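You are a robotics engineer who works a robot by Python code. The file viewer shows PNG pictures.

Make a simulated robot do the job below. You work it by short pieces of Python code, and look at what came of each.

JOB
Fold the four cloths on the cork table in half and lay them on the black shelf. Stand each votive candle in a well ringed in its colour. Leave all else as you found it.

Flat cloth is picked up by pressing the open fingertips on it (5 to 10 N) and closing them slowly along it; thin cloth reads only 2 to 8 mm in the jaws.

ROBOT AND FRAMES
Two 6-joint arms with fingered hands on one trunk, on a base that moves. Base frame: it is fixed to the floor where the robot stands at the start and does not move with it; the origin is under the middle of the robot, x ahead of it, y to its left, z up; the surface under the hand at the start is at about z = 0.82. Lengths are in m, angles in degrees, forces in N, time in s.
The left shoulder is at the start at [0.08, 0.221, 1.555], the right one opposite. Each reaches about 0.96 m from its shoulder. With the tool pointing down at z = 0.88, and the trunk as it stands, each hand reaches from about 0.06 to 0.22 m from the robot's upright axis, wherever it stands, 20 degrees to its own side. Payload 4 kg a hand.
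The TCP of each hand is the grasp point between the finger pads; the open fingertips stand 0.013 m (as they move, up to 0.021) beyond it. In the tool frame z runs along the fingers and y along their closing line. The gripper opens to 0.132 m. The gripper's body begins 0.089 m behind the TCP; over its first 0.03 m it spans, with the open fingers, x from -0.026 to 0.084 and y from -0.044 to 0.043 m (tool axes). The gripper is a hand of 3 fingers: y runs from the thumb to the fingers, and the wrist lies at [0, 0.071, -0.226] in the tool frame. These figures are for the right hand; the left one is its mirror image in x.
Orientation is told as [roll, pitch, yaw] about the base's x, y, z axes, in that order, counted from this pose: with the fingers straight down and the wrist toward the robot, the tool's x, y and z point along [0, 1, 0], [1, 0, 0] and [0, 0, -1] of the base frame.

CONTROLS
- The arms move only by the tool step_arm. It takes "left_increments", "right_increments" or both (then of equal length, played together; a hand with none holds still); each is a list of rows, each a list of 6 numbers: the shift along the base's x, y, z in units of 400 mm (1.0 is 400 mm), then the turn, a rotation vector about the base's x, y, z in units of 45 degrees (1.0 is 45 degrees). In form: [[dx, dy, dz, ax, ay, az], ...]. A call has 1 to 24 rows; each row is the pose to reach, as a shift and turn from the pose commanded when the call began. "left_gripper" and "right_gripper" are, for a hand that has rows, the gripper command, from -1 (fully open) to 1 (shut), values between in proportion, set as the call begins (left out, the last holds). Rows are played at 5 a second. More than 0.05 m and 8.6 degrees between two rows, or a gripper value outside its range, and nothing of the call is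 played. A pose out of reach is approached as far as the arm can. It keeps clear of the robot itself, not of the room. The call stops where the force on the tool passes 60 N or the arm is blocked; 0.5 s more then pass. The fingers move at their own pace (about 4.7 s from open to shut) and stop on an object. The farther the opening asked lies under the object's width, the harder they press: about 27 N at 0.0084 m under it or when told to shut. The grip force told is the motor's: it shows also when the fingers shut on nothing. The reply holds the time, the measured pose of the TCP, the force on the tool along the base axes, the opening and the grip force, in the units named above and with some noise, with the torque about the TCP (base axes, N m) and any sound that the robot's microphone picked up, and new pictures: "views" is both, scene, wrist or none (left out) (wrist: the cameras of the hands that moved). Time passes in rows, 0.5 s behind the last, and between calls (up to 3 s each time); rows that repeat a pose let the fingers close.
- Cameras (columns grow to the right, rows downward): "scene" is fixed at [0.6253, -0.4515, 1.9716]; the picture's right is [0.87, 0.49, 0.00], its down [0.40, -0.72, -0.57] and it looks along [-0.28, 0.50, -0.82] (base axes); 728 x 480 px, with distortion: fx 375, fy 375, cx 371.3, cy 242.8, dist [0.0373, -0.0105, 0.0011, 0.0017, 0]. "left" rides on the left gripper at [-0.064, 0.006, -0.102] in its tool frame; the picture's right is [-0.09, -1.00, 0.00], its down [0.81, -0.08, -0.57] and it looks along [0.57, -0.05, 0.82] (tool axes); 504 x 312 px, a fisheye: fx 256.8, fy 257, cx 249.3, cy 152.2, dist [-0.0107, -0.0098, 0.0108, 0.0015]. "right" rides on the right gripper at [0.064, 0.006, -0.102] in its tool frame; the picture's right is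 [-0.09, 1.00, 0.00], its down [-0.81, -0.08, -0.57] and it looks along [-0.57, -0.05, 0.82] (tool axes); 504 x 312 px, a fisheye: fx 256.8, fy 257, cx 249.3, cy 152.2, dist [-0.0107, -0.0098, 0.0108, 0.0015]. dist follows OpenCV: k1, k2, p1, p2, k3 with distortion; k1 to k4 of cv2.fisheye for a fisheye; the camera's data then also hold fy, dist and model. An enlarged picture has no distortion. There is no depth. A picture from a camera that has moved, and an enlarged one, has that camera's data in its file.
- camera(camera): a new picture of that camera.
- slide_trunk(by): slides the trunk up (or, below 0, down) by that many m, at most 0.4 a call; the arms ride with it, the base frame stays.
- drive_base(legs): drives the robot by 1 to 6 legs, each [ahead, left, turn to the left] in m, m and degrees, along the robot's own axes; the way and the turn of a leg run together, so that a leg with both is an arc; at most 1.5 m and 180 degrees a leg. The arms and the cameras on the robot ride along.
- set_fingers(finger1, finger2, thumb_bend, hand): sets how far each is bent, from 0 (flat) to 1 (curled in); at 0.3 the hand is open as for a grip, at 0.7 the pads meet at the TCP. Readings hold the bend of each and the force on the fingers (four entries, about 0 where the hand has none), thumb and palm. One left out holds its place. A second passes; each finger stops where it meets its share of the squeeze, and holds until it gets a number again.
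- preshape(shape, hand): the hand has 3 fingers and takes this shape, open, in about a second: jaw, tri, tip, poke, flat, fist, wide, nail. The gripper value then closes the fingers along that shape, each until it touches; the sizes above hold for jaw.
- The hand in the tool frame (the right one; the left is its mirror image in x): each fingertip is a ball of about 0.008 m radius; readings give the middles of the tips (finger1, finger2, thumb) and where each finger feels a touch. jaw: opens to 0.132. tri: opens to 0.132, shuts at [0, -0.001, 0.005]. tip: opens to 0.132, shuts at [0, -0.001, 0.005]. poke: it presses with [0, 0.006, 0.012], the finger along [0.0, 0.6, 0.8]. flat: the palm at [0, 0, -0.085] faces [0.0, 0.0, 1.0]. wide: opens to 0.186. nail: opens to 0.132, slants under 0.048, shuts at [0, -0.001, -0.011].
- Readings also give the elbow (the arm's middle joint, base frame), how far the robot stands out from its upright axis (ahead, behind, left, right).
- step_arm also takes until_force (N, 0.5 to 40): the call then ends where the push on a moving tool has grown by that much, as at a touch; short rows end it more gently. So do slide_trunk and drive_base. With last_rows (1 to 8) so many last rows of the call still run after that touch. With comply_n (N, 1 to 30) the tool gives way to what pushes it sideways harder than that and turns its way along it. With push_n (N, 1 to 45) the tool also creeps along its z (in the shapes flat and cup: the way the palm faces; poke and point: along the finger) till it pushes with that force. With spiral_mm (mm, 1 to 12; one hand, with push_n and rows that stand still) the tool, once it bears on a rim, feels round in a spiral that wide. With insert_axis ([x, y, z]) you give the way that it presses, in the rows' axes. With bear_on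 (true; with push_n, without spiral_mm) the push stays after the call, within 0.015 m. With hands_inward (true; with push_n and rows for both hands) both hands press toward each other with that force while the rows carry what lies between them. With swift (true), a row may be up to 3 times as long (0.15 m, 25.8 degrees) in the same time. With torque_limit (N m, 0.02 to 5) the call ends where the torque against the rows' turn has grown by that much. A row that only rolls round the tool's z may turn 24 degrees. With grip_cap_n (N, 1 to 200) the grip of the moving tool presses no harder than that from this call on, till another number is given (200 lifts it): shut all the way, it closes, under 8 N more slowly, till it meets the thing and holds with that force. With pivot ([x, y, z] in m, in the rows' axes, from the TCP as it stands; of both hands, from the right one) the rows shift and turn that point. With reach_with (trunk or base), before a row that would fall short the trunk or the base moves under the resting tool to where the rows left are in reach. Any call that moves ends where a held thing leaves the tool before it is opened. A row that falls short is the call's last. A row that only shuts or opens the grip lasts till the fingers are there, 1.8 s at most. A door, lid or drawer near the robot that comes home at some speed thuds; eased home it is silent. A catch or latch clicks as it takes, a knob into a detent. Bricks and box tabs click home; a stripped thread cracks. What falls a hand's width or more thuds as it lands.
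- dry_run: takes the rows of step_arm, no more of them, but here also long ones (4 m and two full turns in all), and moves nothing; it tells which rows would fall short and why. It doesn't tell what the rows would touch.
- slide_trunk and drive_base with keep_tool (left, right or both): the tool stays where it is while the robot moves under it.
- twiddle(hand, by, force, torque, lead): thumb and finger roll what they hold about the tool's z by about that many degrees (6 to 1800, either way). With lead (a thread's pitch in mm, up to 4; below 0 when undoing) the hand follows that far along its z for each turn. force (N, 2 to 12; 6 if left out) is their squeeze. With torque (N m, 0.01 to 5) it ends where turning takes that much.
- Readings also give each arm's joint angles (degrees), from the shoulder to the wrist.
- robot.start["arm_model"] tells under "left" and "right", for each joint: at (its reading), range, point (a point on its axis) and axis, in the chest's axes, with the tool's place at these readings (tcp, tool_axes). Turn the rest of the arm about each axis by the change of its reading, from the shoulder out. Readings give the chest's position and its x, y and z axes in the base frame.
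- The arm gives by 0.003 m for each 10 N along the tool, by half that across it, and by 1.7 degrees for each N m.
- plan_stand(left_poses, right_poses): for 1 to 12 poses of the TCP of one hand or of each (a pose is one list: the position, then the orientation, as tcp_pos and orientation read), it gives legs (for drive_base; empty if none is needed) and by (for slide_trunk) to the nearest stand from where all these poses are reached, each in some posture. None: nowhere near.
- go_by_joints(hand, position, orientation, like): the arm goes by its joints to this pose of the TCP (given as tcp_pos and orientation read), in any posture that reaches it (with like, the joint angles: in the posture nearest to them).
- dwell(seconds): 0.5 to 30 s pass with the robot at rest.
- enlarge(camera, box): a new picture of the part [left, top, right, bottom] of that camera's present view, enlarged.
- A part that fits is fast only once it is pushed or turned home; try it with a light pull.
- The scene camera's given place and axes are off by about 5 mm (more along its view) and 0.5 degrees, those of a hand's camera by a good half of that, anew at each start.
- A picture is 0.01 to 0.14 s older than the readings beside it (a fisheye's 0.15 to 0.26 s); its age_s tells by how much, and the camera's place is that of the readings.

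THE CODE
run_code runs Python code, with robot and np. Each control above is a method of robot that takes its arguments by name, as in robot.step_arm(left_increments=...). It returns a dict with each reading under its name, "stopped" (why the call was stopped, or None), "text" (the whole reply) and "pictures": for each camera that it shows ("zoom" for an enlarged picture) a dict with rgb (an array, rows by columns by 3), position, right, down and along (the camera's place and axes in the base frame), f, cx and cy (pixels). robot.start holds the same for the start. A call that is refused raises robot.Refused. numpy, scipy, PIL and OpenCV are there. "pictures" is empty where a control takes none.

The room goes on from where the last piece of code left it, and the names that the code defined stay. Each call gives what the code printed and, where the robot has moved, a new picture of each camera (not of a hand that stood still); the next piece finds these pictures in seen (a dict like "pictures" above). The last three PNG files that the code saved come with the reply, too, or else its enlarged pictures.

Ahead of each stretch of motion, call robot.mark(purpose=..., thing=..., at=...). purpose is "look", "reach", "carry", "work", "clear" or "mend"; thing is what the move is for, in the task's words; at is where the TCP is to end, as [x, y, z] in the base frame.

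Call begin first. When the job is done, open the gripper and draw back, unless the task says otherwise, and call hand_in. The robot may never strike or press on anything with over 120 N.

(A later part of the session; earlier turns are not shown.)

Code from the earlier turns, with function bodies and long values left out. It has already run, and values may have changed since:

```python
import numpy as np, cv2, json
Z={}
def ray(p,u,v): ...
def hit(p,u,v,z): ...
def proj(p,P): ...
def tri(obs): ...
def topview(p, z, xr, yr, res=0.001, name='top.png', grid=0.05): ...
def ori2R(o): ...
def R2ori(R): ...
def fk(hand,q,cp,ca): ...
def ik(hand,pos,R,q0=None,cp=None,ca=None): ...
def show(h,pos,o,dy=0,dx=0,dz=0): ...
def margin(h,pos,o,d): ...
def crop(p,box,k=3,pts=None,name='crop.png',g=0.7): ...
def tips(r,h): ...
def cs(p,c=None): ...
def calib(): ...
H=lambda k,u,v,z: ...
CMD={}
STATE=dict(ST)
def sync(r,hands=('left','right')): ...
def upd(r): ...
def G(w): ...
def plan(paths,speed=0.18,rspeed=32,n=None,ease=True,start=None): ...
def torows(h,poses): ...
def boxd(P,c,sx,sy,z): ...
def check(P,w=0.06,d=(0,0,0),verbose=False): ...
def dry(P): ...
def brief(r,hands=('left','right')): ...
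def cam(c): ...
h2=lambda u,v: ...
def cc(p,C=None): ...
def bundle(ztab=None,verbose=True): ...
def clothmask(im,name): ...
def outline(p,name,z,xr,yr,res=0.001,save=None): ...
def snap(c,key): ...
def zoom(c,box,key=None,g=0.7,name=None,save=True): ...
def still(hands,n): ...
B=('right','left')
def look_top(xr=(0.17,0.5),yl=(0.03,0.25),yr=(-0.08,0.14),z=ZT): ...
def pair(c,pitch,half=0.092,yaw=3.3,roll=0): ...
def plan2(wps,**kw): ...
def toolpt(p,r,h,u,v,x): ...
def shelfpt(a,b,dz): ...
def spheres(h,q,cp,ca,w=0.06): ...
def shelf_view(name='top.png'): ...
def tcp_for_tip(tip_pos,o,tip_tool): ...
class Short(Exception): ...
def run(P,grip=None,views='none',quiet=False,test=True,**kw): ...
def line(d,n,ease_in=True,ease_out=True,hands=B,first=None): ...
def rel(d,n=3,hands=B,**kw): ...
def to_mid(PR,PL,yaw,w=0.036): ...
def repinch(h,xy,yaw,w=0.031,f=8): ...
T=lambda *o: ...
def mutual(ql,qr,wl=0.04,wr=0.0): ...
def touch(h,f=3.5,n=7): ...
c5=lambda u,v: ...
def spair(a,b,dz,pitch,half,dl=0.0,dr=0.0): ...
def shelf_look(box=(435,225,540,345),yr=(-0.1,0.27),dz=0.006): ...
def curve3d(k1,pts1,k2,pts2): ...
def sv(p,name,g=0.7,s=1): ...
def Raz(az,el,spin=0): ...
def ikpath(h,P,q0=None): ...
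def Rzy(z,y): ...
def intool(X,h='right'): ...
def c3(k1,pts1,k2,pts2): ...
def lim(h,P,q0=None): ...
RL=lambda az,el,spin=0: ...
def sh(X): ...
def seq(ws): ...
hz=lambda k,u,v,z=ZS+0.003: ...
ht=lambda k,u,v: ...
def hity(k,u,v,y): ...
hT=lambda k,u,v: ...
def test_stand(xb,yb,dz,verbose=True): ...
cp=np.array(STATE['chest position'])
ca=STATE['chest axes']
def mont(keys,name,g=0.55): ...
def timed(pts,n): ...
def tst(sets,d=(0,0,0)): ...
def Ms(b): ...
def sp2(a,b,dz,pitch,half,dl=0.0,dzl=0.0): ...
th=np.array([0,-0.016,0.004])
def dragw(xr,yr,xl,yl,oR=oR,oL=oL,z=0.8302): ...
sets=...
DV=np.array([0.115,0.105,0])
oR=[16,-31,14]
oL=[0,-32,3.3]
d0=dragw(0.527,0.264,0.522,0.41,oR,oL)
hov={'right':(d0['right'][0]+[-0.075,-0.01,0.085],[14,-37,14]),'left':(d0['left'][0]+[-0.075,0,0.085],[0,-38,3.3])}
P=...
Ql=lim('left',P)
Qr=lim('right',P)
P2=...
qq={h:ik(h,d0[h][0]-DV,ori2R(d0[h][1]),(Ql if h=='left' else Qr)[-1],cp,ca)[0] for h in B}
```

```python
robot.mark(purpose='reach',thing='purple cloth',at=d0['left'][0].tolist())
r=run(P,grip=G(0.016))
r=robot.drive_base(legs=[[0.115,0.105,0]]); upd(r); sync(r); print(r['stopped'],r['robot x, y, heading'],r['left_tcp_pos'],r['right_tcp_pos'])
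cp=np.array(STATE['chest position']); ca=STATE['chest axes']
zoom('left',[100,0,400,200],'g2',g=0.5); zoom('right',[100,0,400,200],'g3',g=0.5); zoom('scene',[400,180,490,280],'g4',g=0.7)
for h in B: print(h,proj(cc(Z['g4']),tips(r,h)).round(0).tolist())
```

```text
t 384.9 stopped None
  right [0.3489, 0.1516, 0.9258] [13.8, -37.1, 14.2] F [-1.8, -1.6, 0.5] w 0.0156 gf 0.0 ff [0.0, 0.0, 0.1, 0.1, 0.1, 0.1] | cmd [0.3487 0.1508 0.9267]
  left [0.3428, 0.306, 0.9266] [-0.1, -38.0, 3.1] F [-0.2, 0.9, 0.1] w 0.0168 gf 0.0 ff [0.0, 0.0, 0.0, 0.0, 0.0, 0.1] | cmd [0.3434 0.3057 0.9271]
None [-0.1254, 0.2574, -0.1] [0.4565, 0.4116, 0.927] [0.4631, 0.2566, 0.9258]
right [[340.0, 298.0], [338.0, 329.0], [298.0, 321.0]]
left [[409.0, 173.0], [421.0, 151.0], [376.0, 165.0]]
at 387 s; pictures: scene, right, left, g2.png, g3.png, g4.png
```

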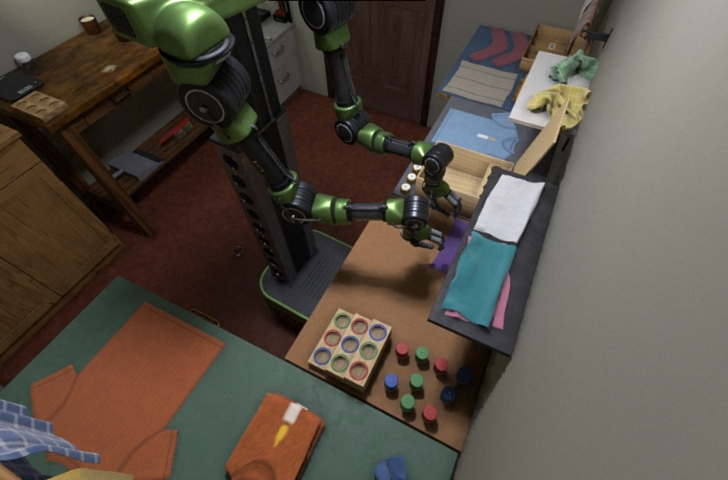

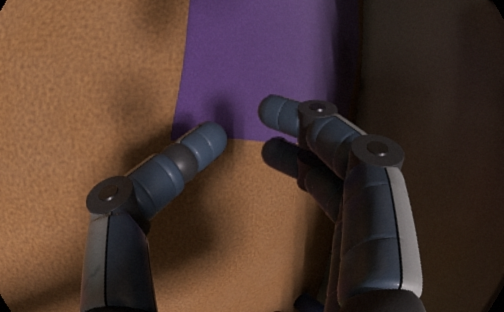

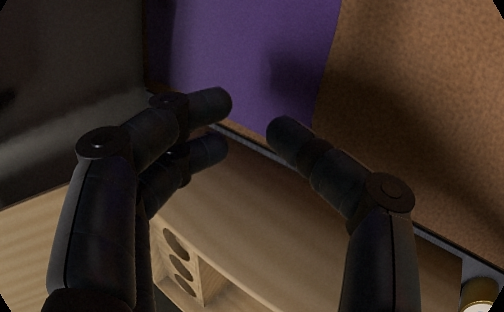

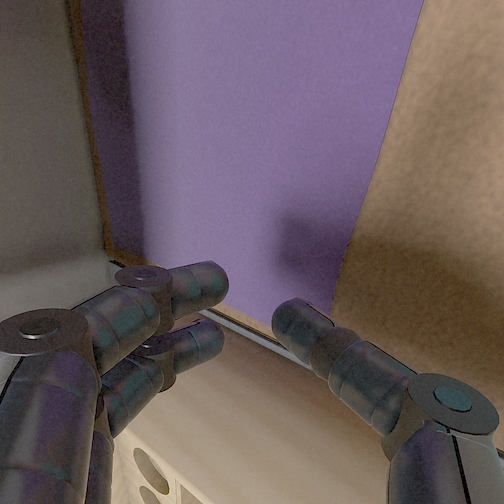

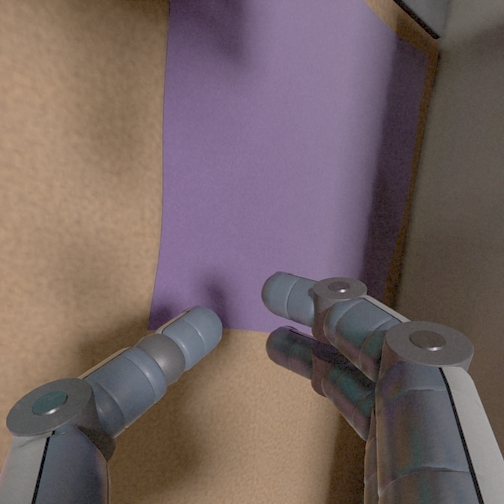

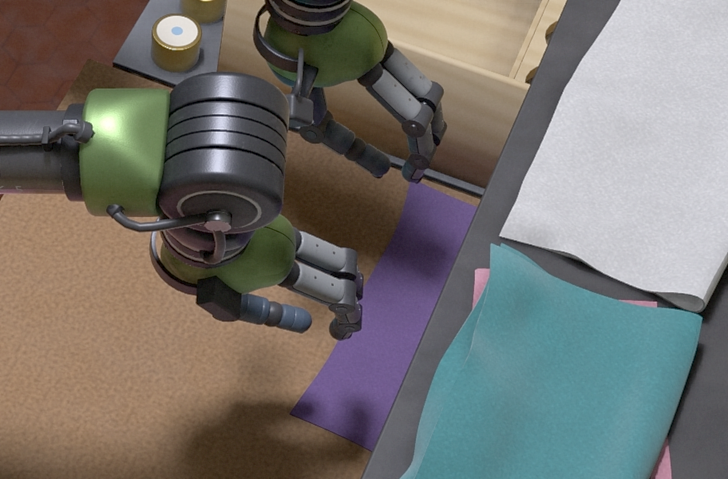

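```python
print([ht('g3',*p) for p in [(148,329),(157,260),(162,200),(170,0)]],[ht('g2',*p) for p in [(332,310),(378,160),(423,0)]],ht('g4',410,181))
oR=[16,-33,14]; oL=[0,-33,3.3]
d0=dragw(0.528,0.264,0.523,0.41,oR,oL,z=0.830)
P2=plan({h:[(d0[h][0]+[-0.014,0,0.017],d0[h][1]),(d0[h][0]+[-0.001,0,0.004],d0[h][1]),d0[h]] for h in B},speed=0.08)
check(P2,0.016)
r=run(P2)
for h in B: print(tips(r,h)[2])
```

```text
[array([0.4643, 0.2357, 0.823 ]), array([0.468 , 0.2787, 0.823 ]), array([0.4693, 0.3133, 0.823 ]), array([0.4685, 0.4107, 0.823 ])] [array([0.4624, 0.4486, 0.823 ]), array([0.4651, 0.3631, 0.823 ]), array([0.4684, 0.3077, 0.823 ])] [0.4604 0.483  0.823 ]
right 10 rows; err 0.0000 0.0 wristmargin 13.1 {'shelf': (0.021, 8.0, 'wrist'), 'box': (0.197, 7.0, 'cam'), 'wall': (0.166, 9.0, 'fing')} q end [-17.  31.   0.  46.  12. -84.  -8.]
left 10 rows; err 0.0000 0.0 wristmargin 12.3 {'shelf': (0.026, 8.0, 'wrist'), 'box': (0.022, 8.0, 'cam2'), 'wall': (0.169, 9.0, 'fing')} q end [ -7.  22.   0.  60.   2. -89.   9.]
t 390.0 stopped None
  right [0.5392, 0.266, 0.8428] [16.0, -32.8, 13.8] F [-4.2, -1.1, 4.5] w 0.0155 gf 0.1 ff [0.0, 0.0, 0.0, 0.1, 0.1, 0.0] | cmd [0.5393 0.2657 0.8419]
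  left [0.5344, 0.4106, 0.8422] [0.0, -33.0, 3.2] F [-1.1, 0.8, 0.2] w 0.0168 gf 0.0 ff [0.0, 0.0, 0.0, 0.0, 0.0, 0.0] | cmd [0.5342 0.4106 0.8421]
[0.5275 0.2649 0.8309]
[0.5221 0.4103 0.8296]
at 390 s; pictures: scene, right, left
```

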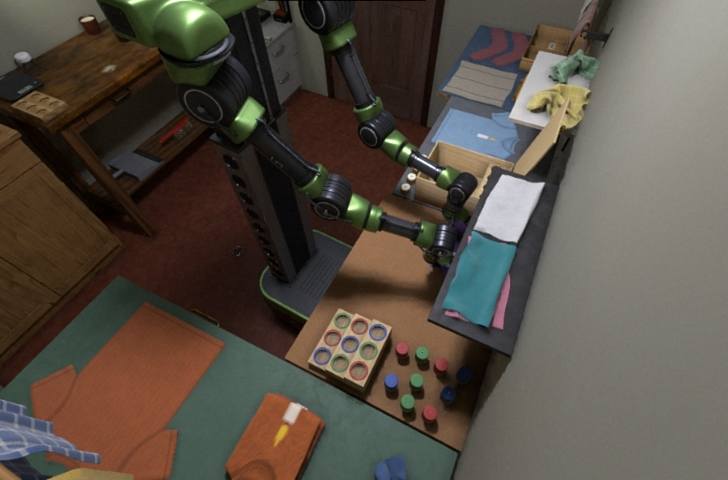

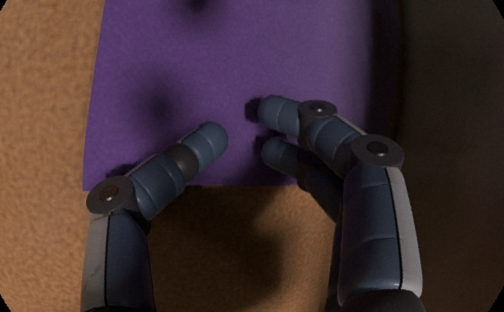

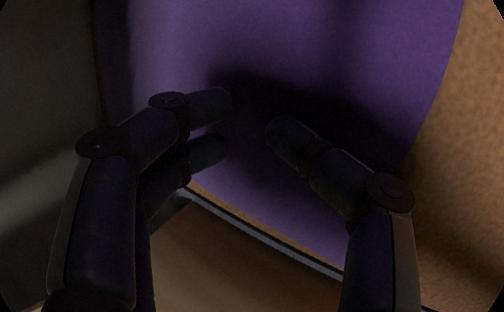

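```python
dR=np.array([-0.317,-0.035,0]); dL=np.array([-0.3235,-0.035,0])
robot.mark(purpose='work',thing='purple cloth: slide its near edge over the table edge',at=(CMD['left'][0]+dL).tolist())
r=run({'left':[(CMD['left'][0]-[0,0,0.0018],CMD['left'][1])]})
r=run(line({'right':0.55*dR,'left':0.55*dL},11))
for h in B: print(tips(r,h)[2])
zoom('scene',[370,180,490,290],'g4',g=0.7)
```

```text
t 390.8 stopped None
  left [0.5339, 0.4106, 0.8414] [0.0, -33.0, 3.2] F [-2.1, 0.9, 2.9] w 0.0163 gf 0.1 ff [0.0, 0.0, 0.0, 0.0, 0.1, 0.0] | cmd [0.5342 0.4106 0.8403]
t 393.5 stopped None
  right [0.3668, 0.2466, 0.8435] [16.0, -33.2, 13.8] F [1.5, -0.8, 3.8] w 0.0162 gf 0.1 ff [0.0, 0.1, 0.0, 0.0, 0.0, 0.0] | cmd [0.3649 0.2464 0.8419]
  left [0.3577, 0.3909, 0.8425] [0.0, -33.2, 3.2] F [1.7, 1.3, 2.9] w 0.0155 gf 0.1 ff [0.0, 0.0, 0.0, 0.0, 0.1, 0.0] | cmd [0.3563 0.3914 0.8403]
[0.3551 0.2444 0.8308]
[0.346  0.3903 0.8293]
at 394 s; pictures: scene, right, left, g4.png
```

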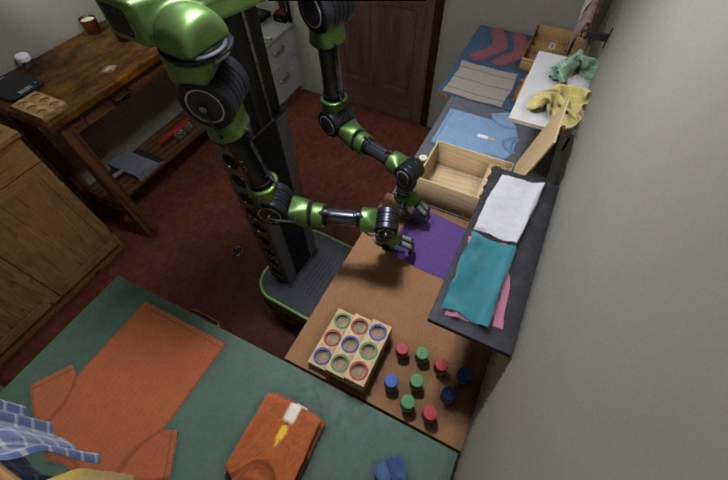

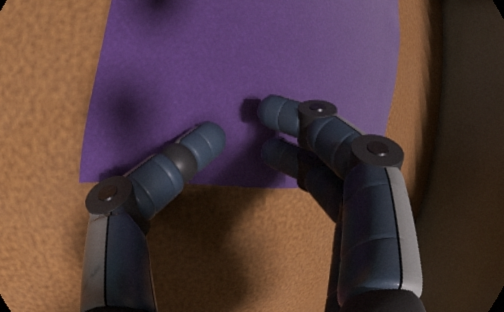

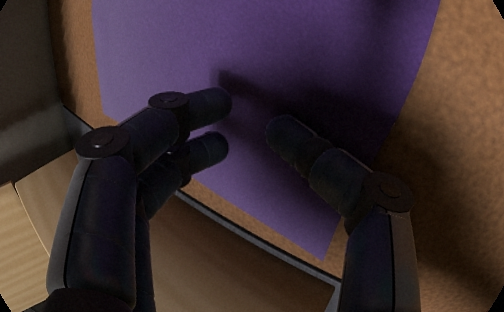

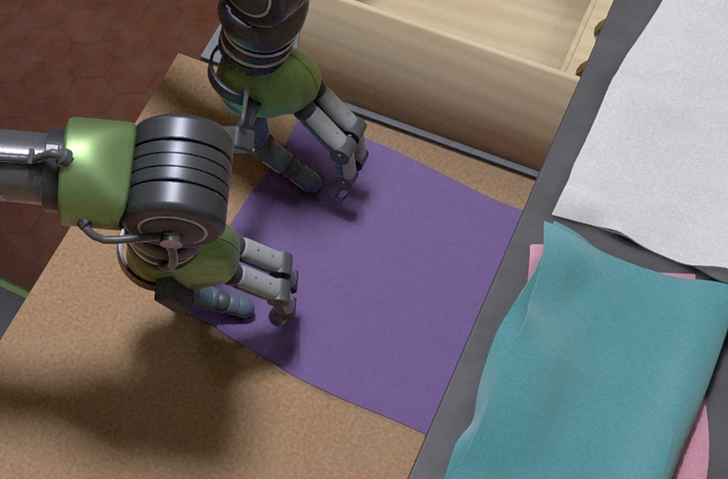

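```python
Z['sl']=dict(seen['left'],cam='left'); Z['sr']=dict(seen['right'],cam='right')
cR=ht('sr',79,181); cL=ht('sl',323,261); print(cR,cL,ht('g4',297,121),ht('sr',112,0),ht('sl',440,0))
xe=lambda y: 0.1841-(y-0.2635)*0.0555
eR=xe(cR[1]-0.016)-0.037-cR[0]; eL=xe(cL[1]-0.016)-0.037-cL[0]; print(eR,eL)
fr=lambda y: eR+(eL-eR)*(y-cR[1])/(cL[1]-cR[1])
print(fr(0.2444),fr(0.3903))
r=run(line({'right':[fr(0.2444),-0.016,0.0002],'left':[fr(0.3903),-0.016,0.0005]},10))
for h in B: print(tips(r,h)[2])
zoom('scene',[345,180,465,290],'g4',g=0.7)
```

```text
[0.2922 0.2236 0.823 ] [0.2974 0.468  0.823 ] [0.3043 0.4526 0.823 ] [0.302  0.3079 0.823 ] [0.301  0.3126 0.823 ]
-0.14199755 -0.16076174999999998
-0.14359450319148936 -0.15479620851063827
t 396.1 stopped None
  right [0.2226, 0.2303, 0.8438] [16.1, -33.1, 13.8] F [1.1, -0.8, 4.4] w 0.0145 gf 0.0 ff [0.1, 0.0, 0.0, 0.0, 0.0, 0.0] | cmd [0.2213 0.2304 0.8421]
  left [0.2019, 0.3752, 0.8427] [0.0, -33.2, 3.2] F [2.0, -0.3, 1.9] w 0.0156 gf 0.1 ff [0.1, 0.0, 0.0, 0.0, 0.0, 0.0] | cmd [0.2015 0.3754 0.8408]
[0.2106 0.2286 0.8306]
[0.1902 0.3746 0.8295]
at 396 s; pictures: scene, right, left, g4.png
```

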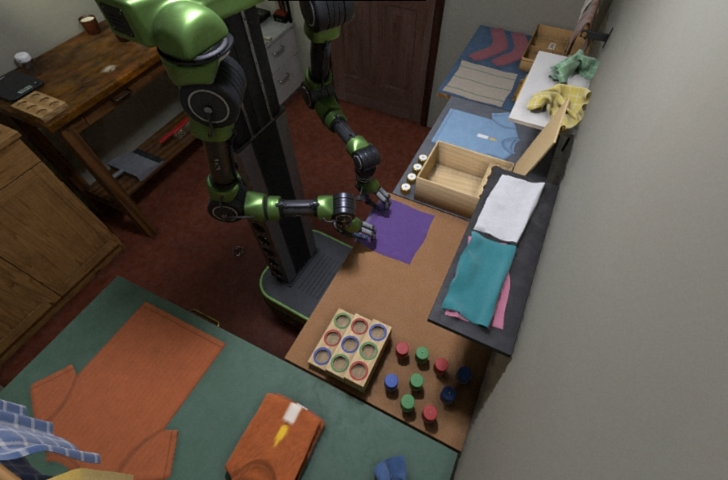

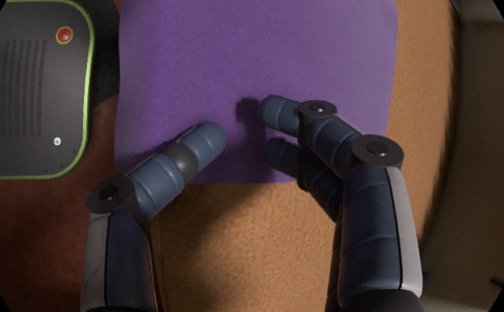

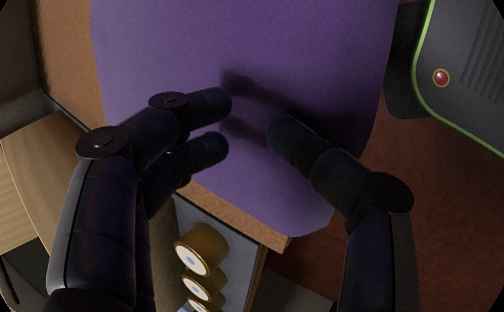

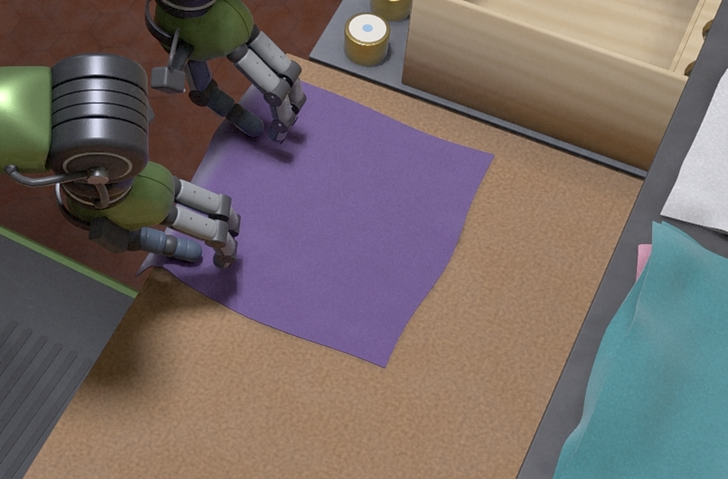

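```python
fR=ht('g4',385,367); fL=ht('g4',494,155); print(fR,fL,0.25-(fR[0]-xe(fR[1]-0.014)),0.25-(fL[0]-xe(fL[1]-0.014)))
robot.mark(purpose='reach',thing='purple cloth: its two near corners',at=[0.16,0.435,0.815])
P=plan({'right':[(CMD['right'][0]+[0,0,0.01],[14,-34,13]),([0.225,0.224,0.875],[0,-46,3.3])],'left':[(CMD['left'][0]+[0,0,0.01],[0,-34,3.3]),([0.212,0.425,0.875],[0,-46,3.3])]},speed=0.12,rspeed=32)
r=run(P)
r=robot.drive_base(legs=[[-0.115,0,0]]); upd(r); sync(r); print(r['stopped'],r['robot x, y, heading'],r['left_tcp_pos'],r['right_tcp_pos'])
cp=np.array(STATE['chest position']); ca=STATE['chest axes']
zoom('right',[130,0,400,220],'f1',save=False); zoom('left',[100,0,370,220],'f2',save=False)
P=plan({'right':[([0.112,0.224,0.82],[0,-95,3.3])],'left':[([0.10,0.436,0.82],[0,-95,3.3])]},rspeed=30); Ql=lim('left',P); Qr=lim('right',P)
r=run(P,grip=G(0.055))
zoom('right',[170,0,340,170],'f3',save=False); zoom('left',[160,0,330,170],'f4',save=False)
mont(['f1','f3'],'a.png'); mont(['f2','f4'],'b.png',0.45)
zoom('scene',[345,180,445,275],'f5',g=0.6)
```

```text
[0.4027 0.2109 0.823 ] [0.3902 0.4559 0.823 ] 0.035096300000000025 0.03399880000000002
t 398.8 stopped None
  right [0.2245, 0.2244, 0.8754] [0.0, -46.0, 3.3] F [-1.9, -1.3, 0.1] w 0.0153 gf 0.0 ff [0.0, 0.1, 0.1, 0.1, 0.1, 0.0] | cmd [0.225 0.224 0.875]
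  left [0.2124, 0.424, 0.8748] [0.2, -45.8, 3.0] F [-0.9, 0.4, -1.0] w 0.0156 gf 0.0 ff [0.0, 0.0, 0.1, 0.0, 0.0, 0.0] | cmd [0.212 0.425 0.875]
None [-0.2387, 0.2549, -0.1] [0.0995, 0.4264, 0.8752] [0.1109, 0.226, 0.8756]
left err 0.0 elbow 72.0 116.0 q5 -77.0 -33.0 q4 -89.0 -3.0 maxstep 18.0 end [-43. -28.   0.  72. -89. -36. 119.]
right err 0.0 elbow 63.0 109.0 q5 -84.0 -53.0 q4 -71.0 -5.0 maxstep 10.0 end [-73. -13.   0.  63. -71. -54. 118.]
t 404.7 stopped None
  right [0.1146, 0.2216, 0.8199] [179.1, -85.0, -175.9] F [-5.6, -0.5, 0.4] w 0.0542 gf 0.0 ff [0.1, 0.0, 0.1, 0.1, 0.0, 0.0] | cmd [0.112 0.224 0.82 ]
  left [0.1011, 0.4355, 0.821] [178.8, -85.0, -175.3] F [-2.1, 1.0, -1.5] w 0.0542 gf 0.1 ff [0.0, 0.1, 0.1, 0.0, 0.0, 0.0] | cmd [0.1   0.436 0.82 ]
at 405 s; pictures: scene, right, left, a.png, b.png, f5.png
```

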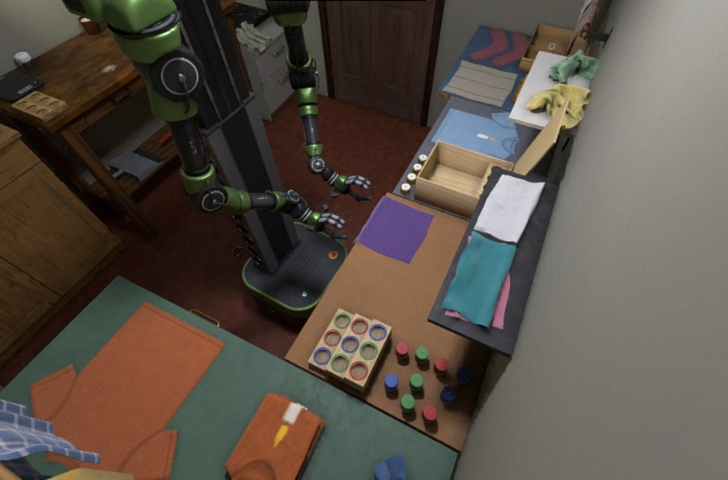

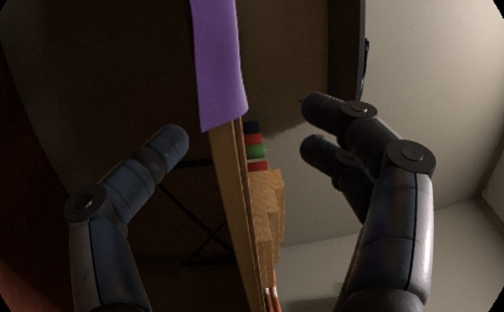

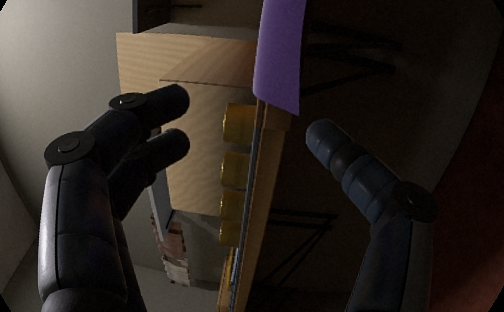

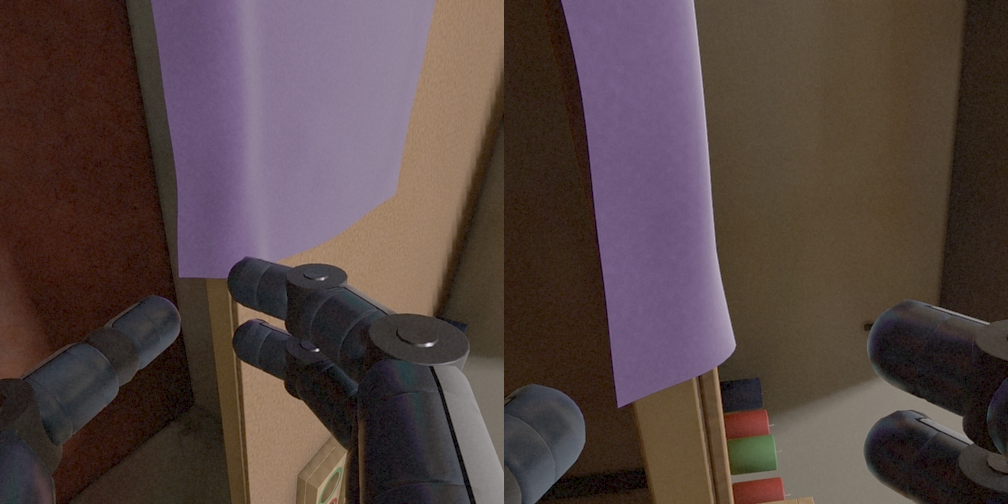

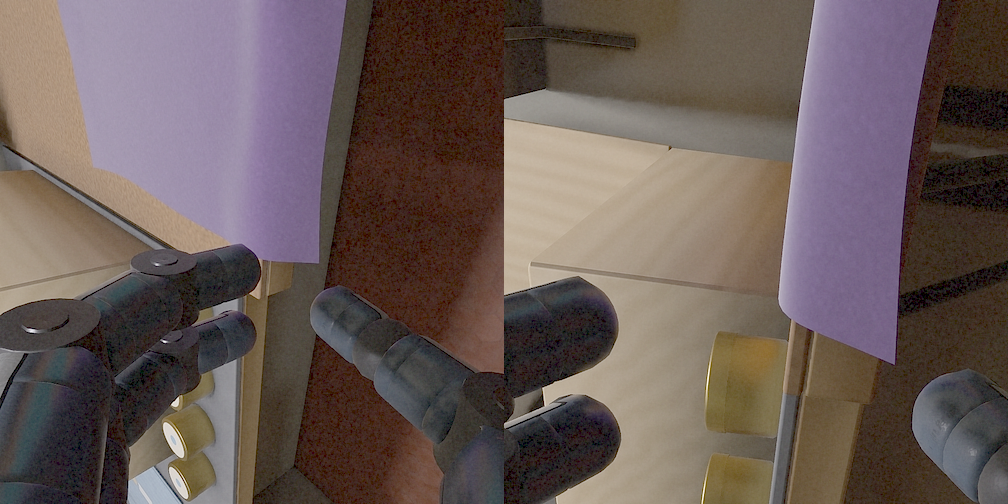

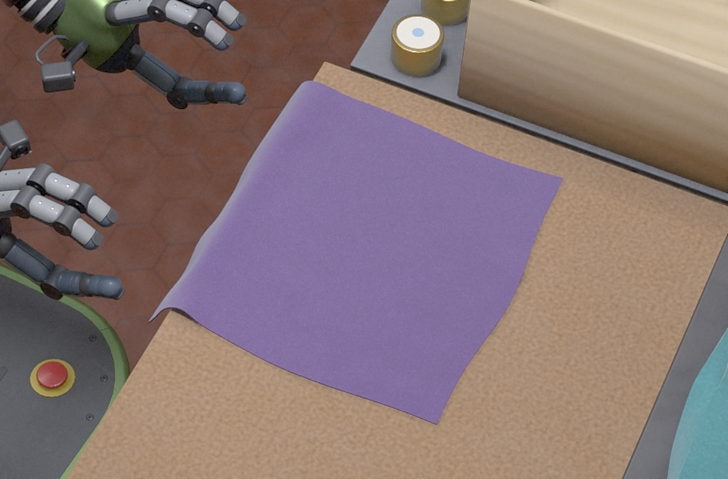

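```python
print('R corner',T(('f1',179,277),('f3',113,407)),T(('f3',113,407),('f5',150,321)))
print('L corner',T(('f2',318,263),('f4',391,364)))
print('R free edge',c3('f3',[(107,340),(100,270),(88,180)],'f1',[(179,277),(178,230),(177,185),(168,120),(160,60),(151,0)]))
print('L free edge',c3('f4',[(394,290),(402,200),(416,100)],'f2',[(318,263),(320,210),(324,150),(333,80),(346,0)]))
for h in B: print(h,proj(cc(Z['f5']),tips(r,h)).round(0).tolist())
print(hT('f5',324,62),hT('f5',150,345),xe(0.222),xe(0.435))
```

```text
R corner (array([0.1695, 0.2017, 0.7925]), [0.00036036734545918735, 0.00036036734545921196]) (array([0.1681, 0.2033, 0.7929]), [0.0005181334876817483, 0.0005181334876816596])
L corner (array([0.1539, 0.4518, 0.7911]), [0.00051772796603349, 0.0005177279660334937])
R free edge [[0.1697 0.2215 0.7947]
 [0.1701 0.2393 0.7966]
 [0.1698 0.2599 0.7982]]
L free edge [[0.1551 0.4318 0.7944]
 [0.1566 0.4115 0.797 ]
 [0.1585 0.3921 0.7983]]
right [[106.0, 215.0], [90.0, 239.0], [111.0, 285.0]]
left [[221.0, 42.0], [233.0, 20.0], [233.0, 93.0]]
[0.1713 0.4732 0.821 ] [0.19   0.1701 0.821 ] 0.18640325000000002 0.17458175
at 405 s; pictures: none, as the robot has not moved
```

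```python
o=[0,-95,3.3]; Ro=ori2R(o)
P=plan({'right':[([0.142,0.2195,0.8175],o),([0.169,0.2195,0.817],o)],'left':[([0.13,0.435,0.8175],o),([0.1565,0.4345,0.817],o)]},speed=0.07)
r=run(P)
for h in B: print(tips(r,h)[2])
sc=timed([(0,0,0),(0.4,0.0005,0.001),(1.0,-0.002,0.008),(1.5,-0.005,0.017),(2.0,-0.001,0.024)],10)
P={h:[(CMD[h][0]+[x,0,z],Ro) for x,z in sc] for h in B}
robot.mark(purpose='work',thing='purple cloth: take its two near corners',at=P['right'][-1][0].tolist())
r=run(P,grip=G(0.036))
for h in B: print(tips(r,h)[2])
zoom('right',[130,30,330,230],'f3',save=False); zoom('left',[170,30,370,230],'f4',save=False); mont(['f3','f4'],'a.png',0.5)
zoom('scene',[345,180,445,275],'f5',g=0.6)
```

```text
t 406.6 stopped None
  right [0.1712, 0.2172, 0.8173] [179.3, -85.0, -176.1] F [-5.6, -0.5, 0.2] w 0.0542 gf 0.0 ff [0.0, 0.0, 0.0, 0.0, 0.0, 0.0] | cmd [0.169  0.2195 0.817 ]
  left [0.1577, 0.4336, 0.818] [179.0, -85.0, -175.5] F [-2.0, 1.2, -1.1] w 0.0542 gf 0.1 ff [0.1, 0.0, 0.1, 0.0, 0.0, 0.1] | cmd [0.1565 0.4345 0.817 ]
[0.1784 0.2179 0.7815]
[0.1643 0.4339 0.7816]
t 409.9 stopped None
  right [0.1691, 0.2169, 0.8351] [177.4, -86.2, -174.1] F [-8.9, 3.1, -23.3] w 0.0488 gf 0.1 ff [0.0, 0.0, 0.0, 0.0, 23.3, 0.1] | cmd [0.168  0.2195 0.841 ]
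  left [0.1554, 0.4339, 0.8348] [-176.8, -86.0, -179.9] F [-0.4, -3.4, -27.5] w 0.0486 gf 0.1 ff [0.0, 0.0, 0.0, 0.0, 26.3, 0.0] | cmd [0.1555 0.4345 0.841 ]
[0.1778 0.217  0.7959]
[0.1644 0.4345 0.7941]
at 410 s; pictures: scene, right, left, a.png, f5.png
```

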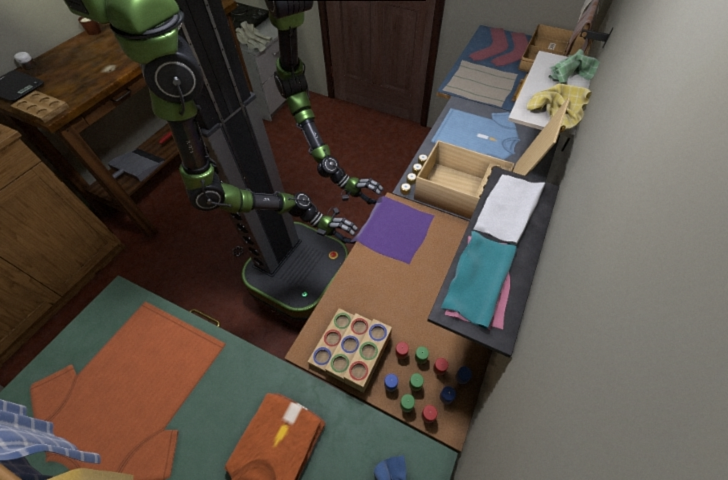

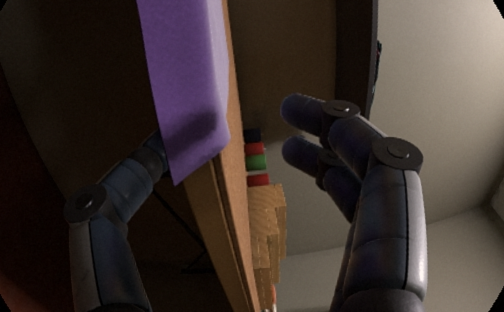

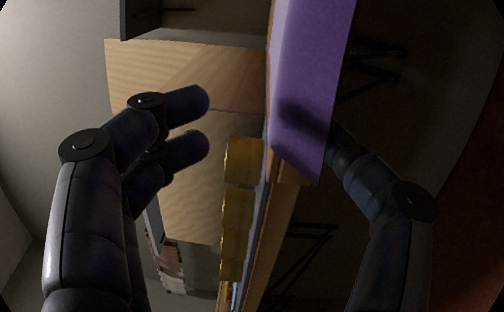

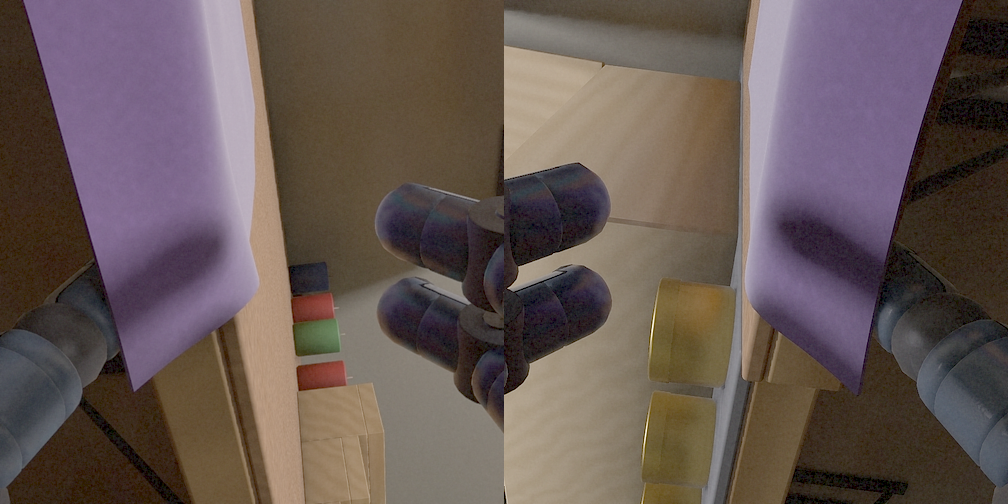

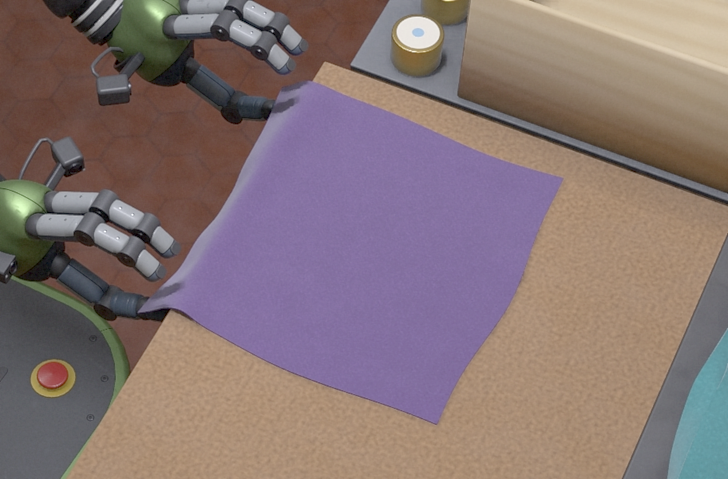

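```python
robot.mark(purpose='mend',thing='purple cloth: free the thumbs from the table edge',at=(CMD['right'][0]+[-0.005,0,0]).tolist())
sc=timed([(0,0,0),(0.6,-0.001,-0.018),(1.0,-0.0075,-0.018),(1.6,-0.009,-0.008),(2.0,-0.007,0.0)],10)
P={h:[(CMD[h][0]+[x,0,z],Ro) for x,z in sc] for h in B}
r=run(P)
for h in B: print(tips(r,h)[2])
zoom('right',[130,30,330,230],'f3',save=False); zoom('left',[170,30,370,230],'f4',save=False); mont(['f3','f4'],'a.png',0.5)
zoom('scene',[345,180,445,275],'f5',g=0.6)
```

```text
t 414.0 stopped None
  right [0.1628, 0.2178, 0.8415] [179.0, -85.0, -175.8] F [-5.5, 0.1, -0.4] w 0.036 gf 0.0 ff [0.1, 0.1, 0.0, 0.0, 0.0, 0.1] | cmd [0.161  0.2195 0.841 ]
  left [0.1495, 0.4334, 0.8419] [179.4, -85.0, -175.9] F [-2.3, 1.3, -1.2] w 0.034 gf 0.1 ff [0.0, 0.0, 0.0, 0.0, 0.0, 0.0] | cmd [0.1485 0.4345 0.841 ]
[0.1697 0.2185 0.8153]
[0.1554 0.4343 0.8158]
at 414 s; pictures: scene, right, left, a.png, f5.png
```

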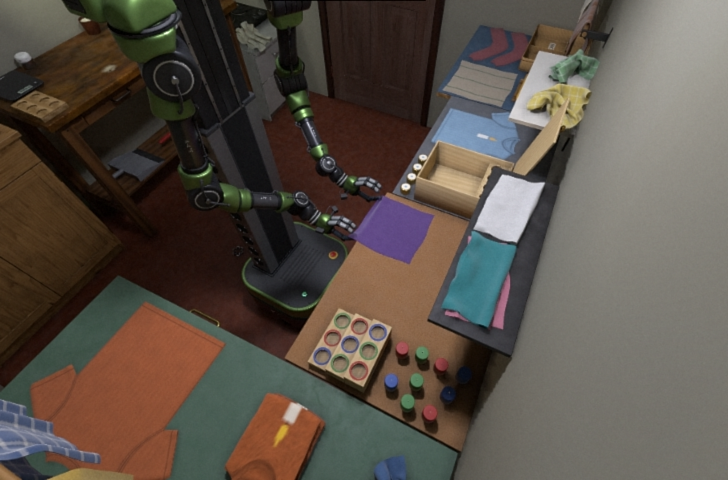

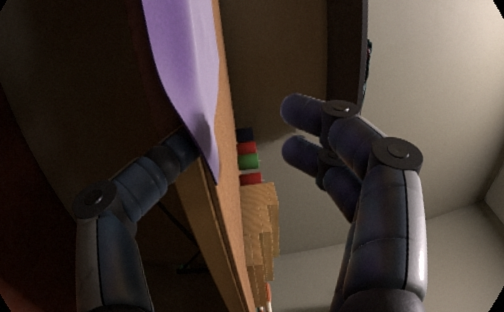

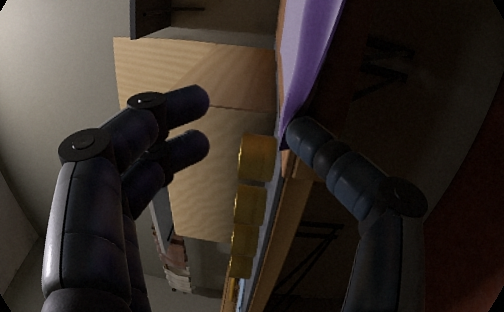

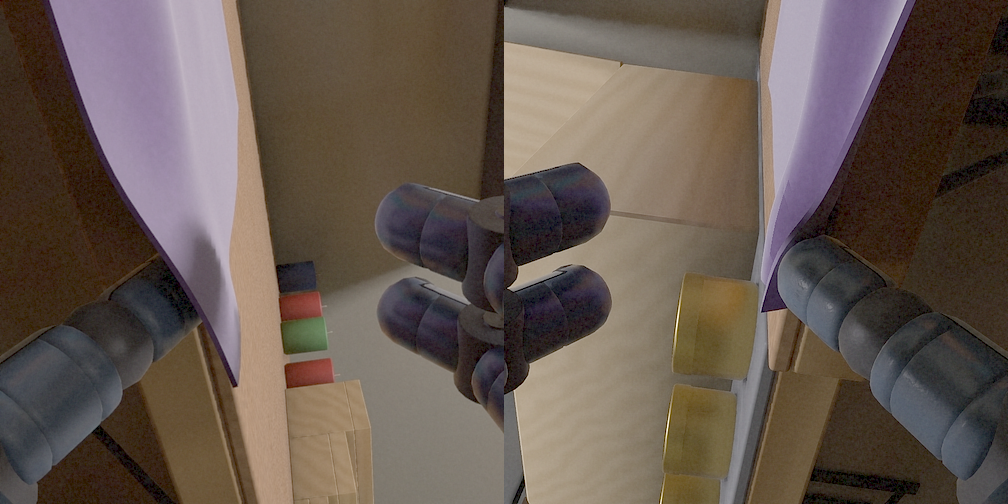

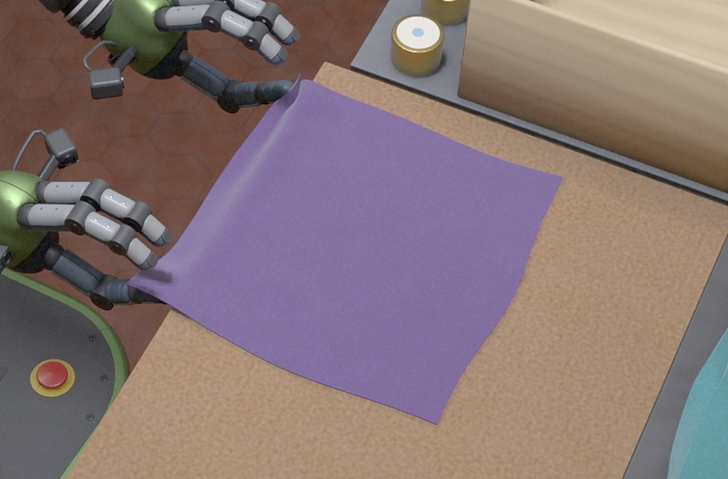

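```python
zoom('scene',[365,185,400,215],'f6',g=0.6)
zoom('left',[250,70,340,170],'f7',g=0.45)
print(T(('f4',258,312),('f5',299,74)),T(('f3',235,386),('f5',129,285)))
```

```text
(array([0.1616, 0.4487, 0.8251]), [8.480260218557694e-05, 8.480260218550997e-05]) (array([0.1515, 0.204 , 0.8276]), [0.000413906701140527, 0.0004139067011405305])
at 414 s; pictures: f6.png, f7.png
```

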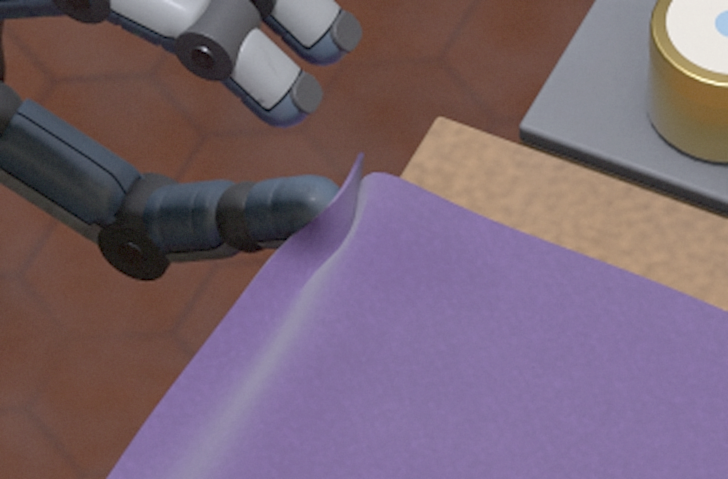

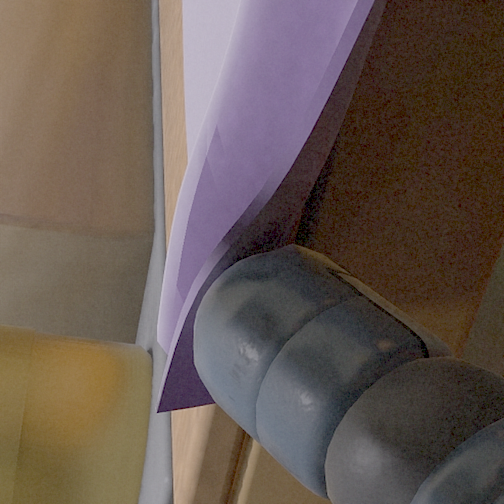

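```python
Pr=line({'right':[0.003,0,-0.012]},8,hands=('right',))['right']
sc=timed([(0,0.1485,0.841),(0.7,0.1445,0.824),(1.2,0.146,0.8115),(1.6,0.151,0.811)],8)
P={'right':Pr,'left':[(np.array([x,0.4355,z]),Ro) for x,z in sc]}
r=run(P,grip={'right':1,'left':G(0.05)}); print(r['right_fingertips'],tips(r,'left')[2])
zoom('scene',[365,185,400,215],'f6',g=0.6)
zoom('right',[130,30,330,230],'f3',save=False); zoom('left',[170,30,370,230],'f4',save=False); mont(['f3','f4'],'a.png',0.5)
```

```text
t 416.2 stopped None
  right [0.1659, 0.2176, 0.8294] [179.2, -85.0, -176.0] F [-5.3, -0.1, 0.3] w 0.0 gf 26.9 ff [0.0, 0.1, 0.0, 0.1, 0.0, 0.0] | cmd [0.164  0.2195 0.829 ]
  left [0.1523, 0.4343, 0.8119] [179.3, -85.0, -175.8] F [-2.2, 1.4, -1.1] w 0.0481 gf 0.0 ff [0.0, 0.1, 0.1, 0.0, 0.0, 0.0] | cmd [0.151  0.4355 0.811 ]
[[0.0114, 0.0034, 0.0058], [-0.0112, 0.0022, 0.0059], [0.0003, -0.0076, 0.0042]] [0.1603 0.4354 0.7781]
at 417 s; pictures: scene, right, left, f6.png, a.png
```

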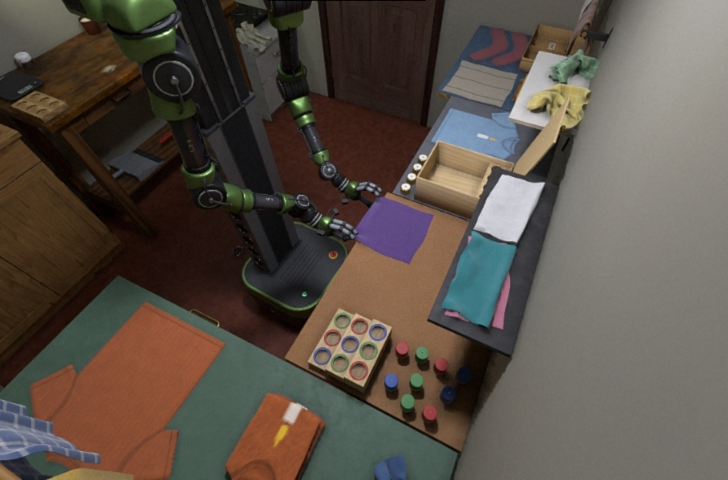

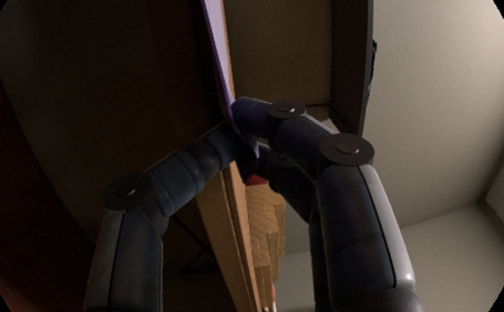

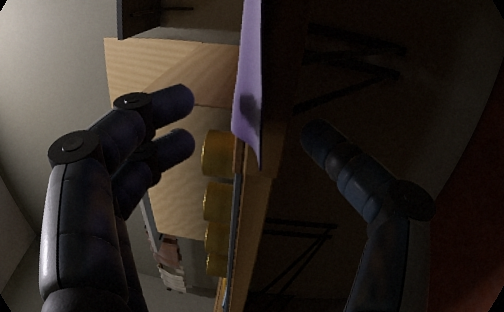

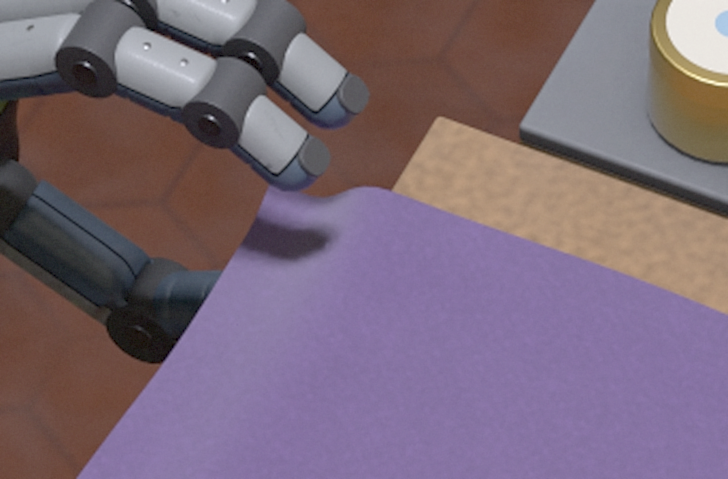

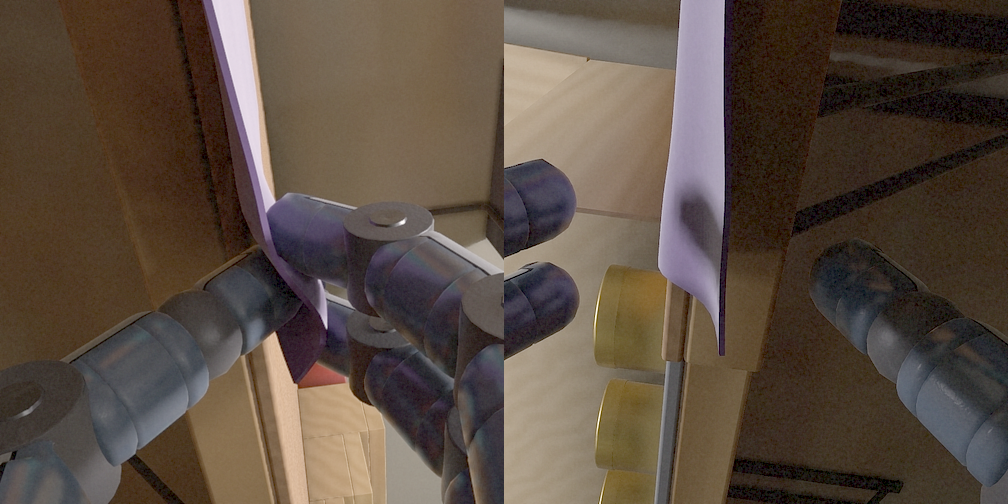

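```python
X=T(('f4',218,355),('f6',270,188)); print(X,intool(X[0],'left'))
print(c3('f6',[(245,235),(215,285),(180,340)],'f4',[(218,355),(219,280),(221,200),(221,100),(220,0)]))
print(hT('f6',440,117),hT('f6',395,187))
```

```text
(array([0.1397, 0.4435, 0.8045]), [0.0009212982915505926, 0.0009212982915503629]) [ 0.01   -0.0064 -0.0126]
[[0.1417 0.4266 0.8058]
 [0.1441 0.4067 0.808 ]
 [0.1464 0.3846 0.811 ]]
[0.1721 0.4738 0.821 ] [0.1733 0.4475 0.821 ]
at 417 s; pictures: none, as the robot has not moved
```

```python
tg=np.array([0.1515,0.4285,0.823]); p0=CMD['left'][0]
rows=[(np.array([p0[0]+(tg[0]-p0[0])*k/8,p0[1]+(tg[1]-p0[1])*min(1,k/3),p0[2]+(tg[2]-p0[2])*k/8]),Ro) for k in range(1,9)]
r=run({'left':rows+[rows[-1]]*2},grip=1); print(r['right_fingertips'],r['left_fingertips'])
zoom('right',[150,50,330,230],'f3',save=False); zoom('left',[170,50,350,230],'f4',save=False); mont(['f3','f4'],'a.png',0.5)
zoom('scene',[345,180,445,275],'f5',g=0.6)
```

```text
t 419.5 stopped None
  left [0.1527, 0.4276, 0.8234] [179.6, -85.0, -176.1] F [-1.8, -0.7, 0.0] w 0.0 gf 27.1 ff [0.1, 0.0, 0.0, 0.1, 0.0, 0.0] | cmd [0.1515 0.4285 0.823 ]
[[0.0122, 0.002, 0.0046], [-0.0119, 0.0024, 0.0046], [-0.0002, -0.0058, 0.0027]] [[-0.0124, 0.0056, 0.0057], [0.0116, 0.0029, 0.0055], [0.0005, -0.0033, 0.0041]]
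at 419 s; pictures: scene, left, a.png, f5.png
```

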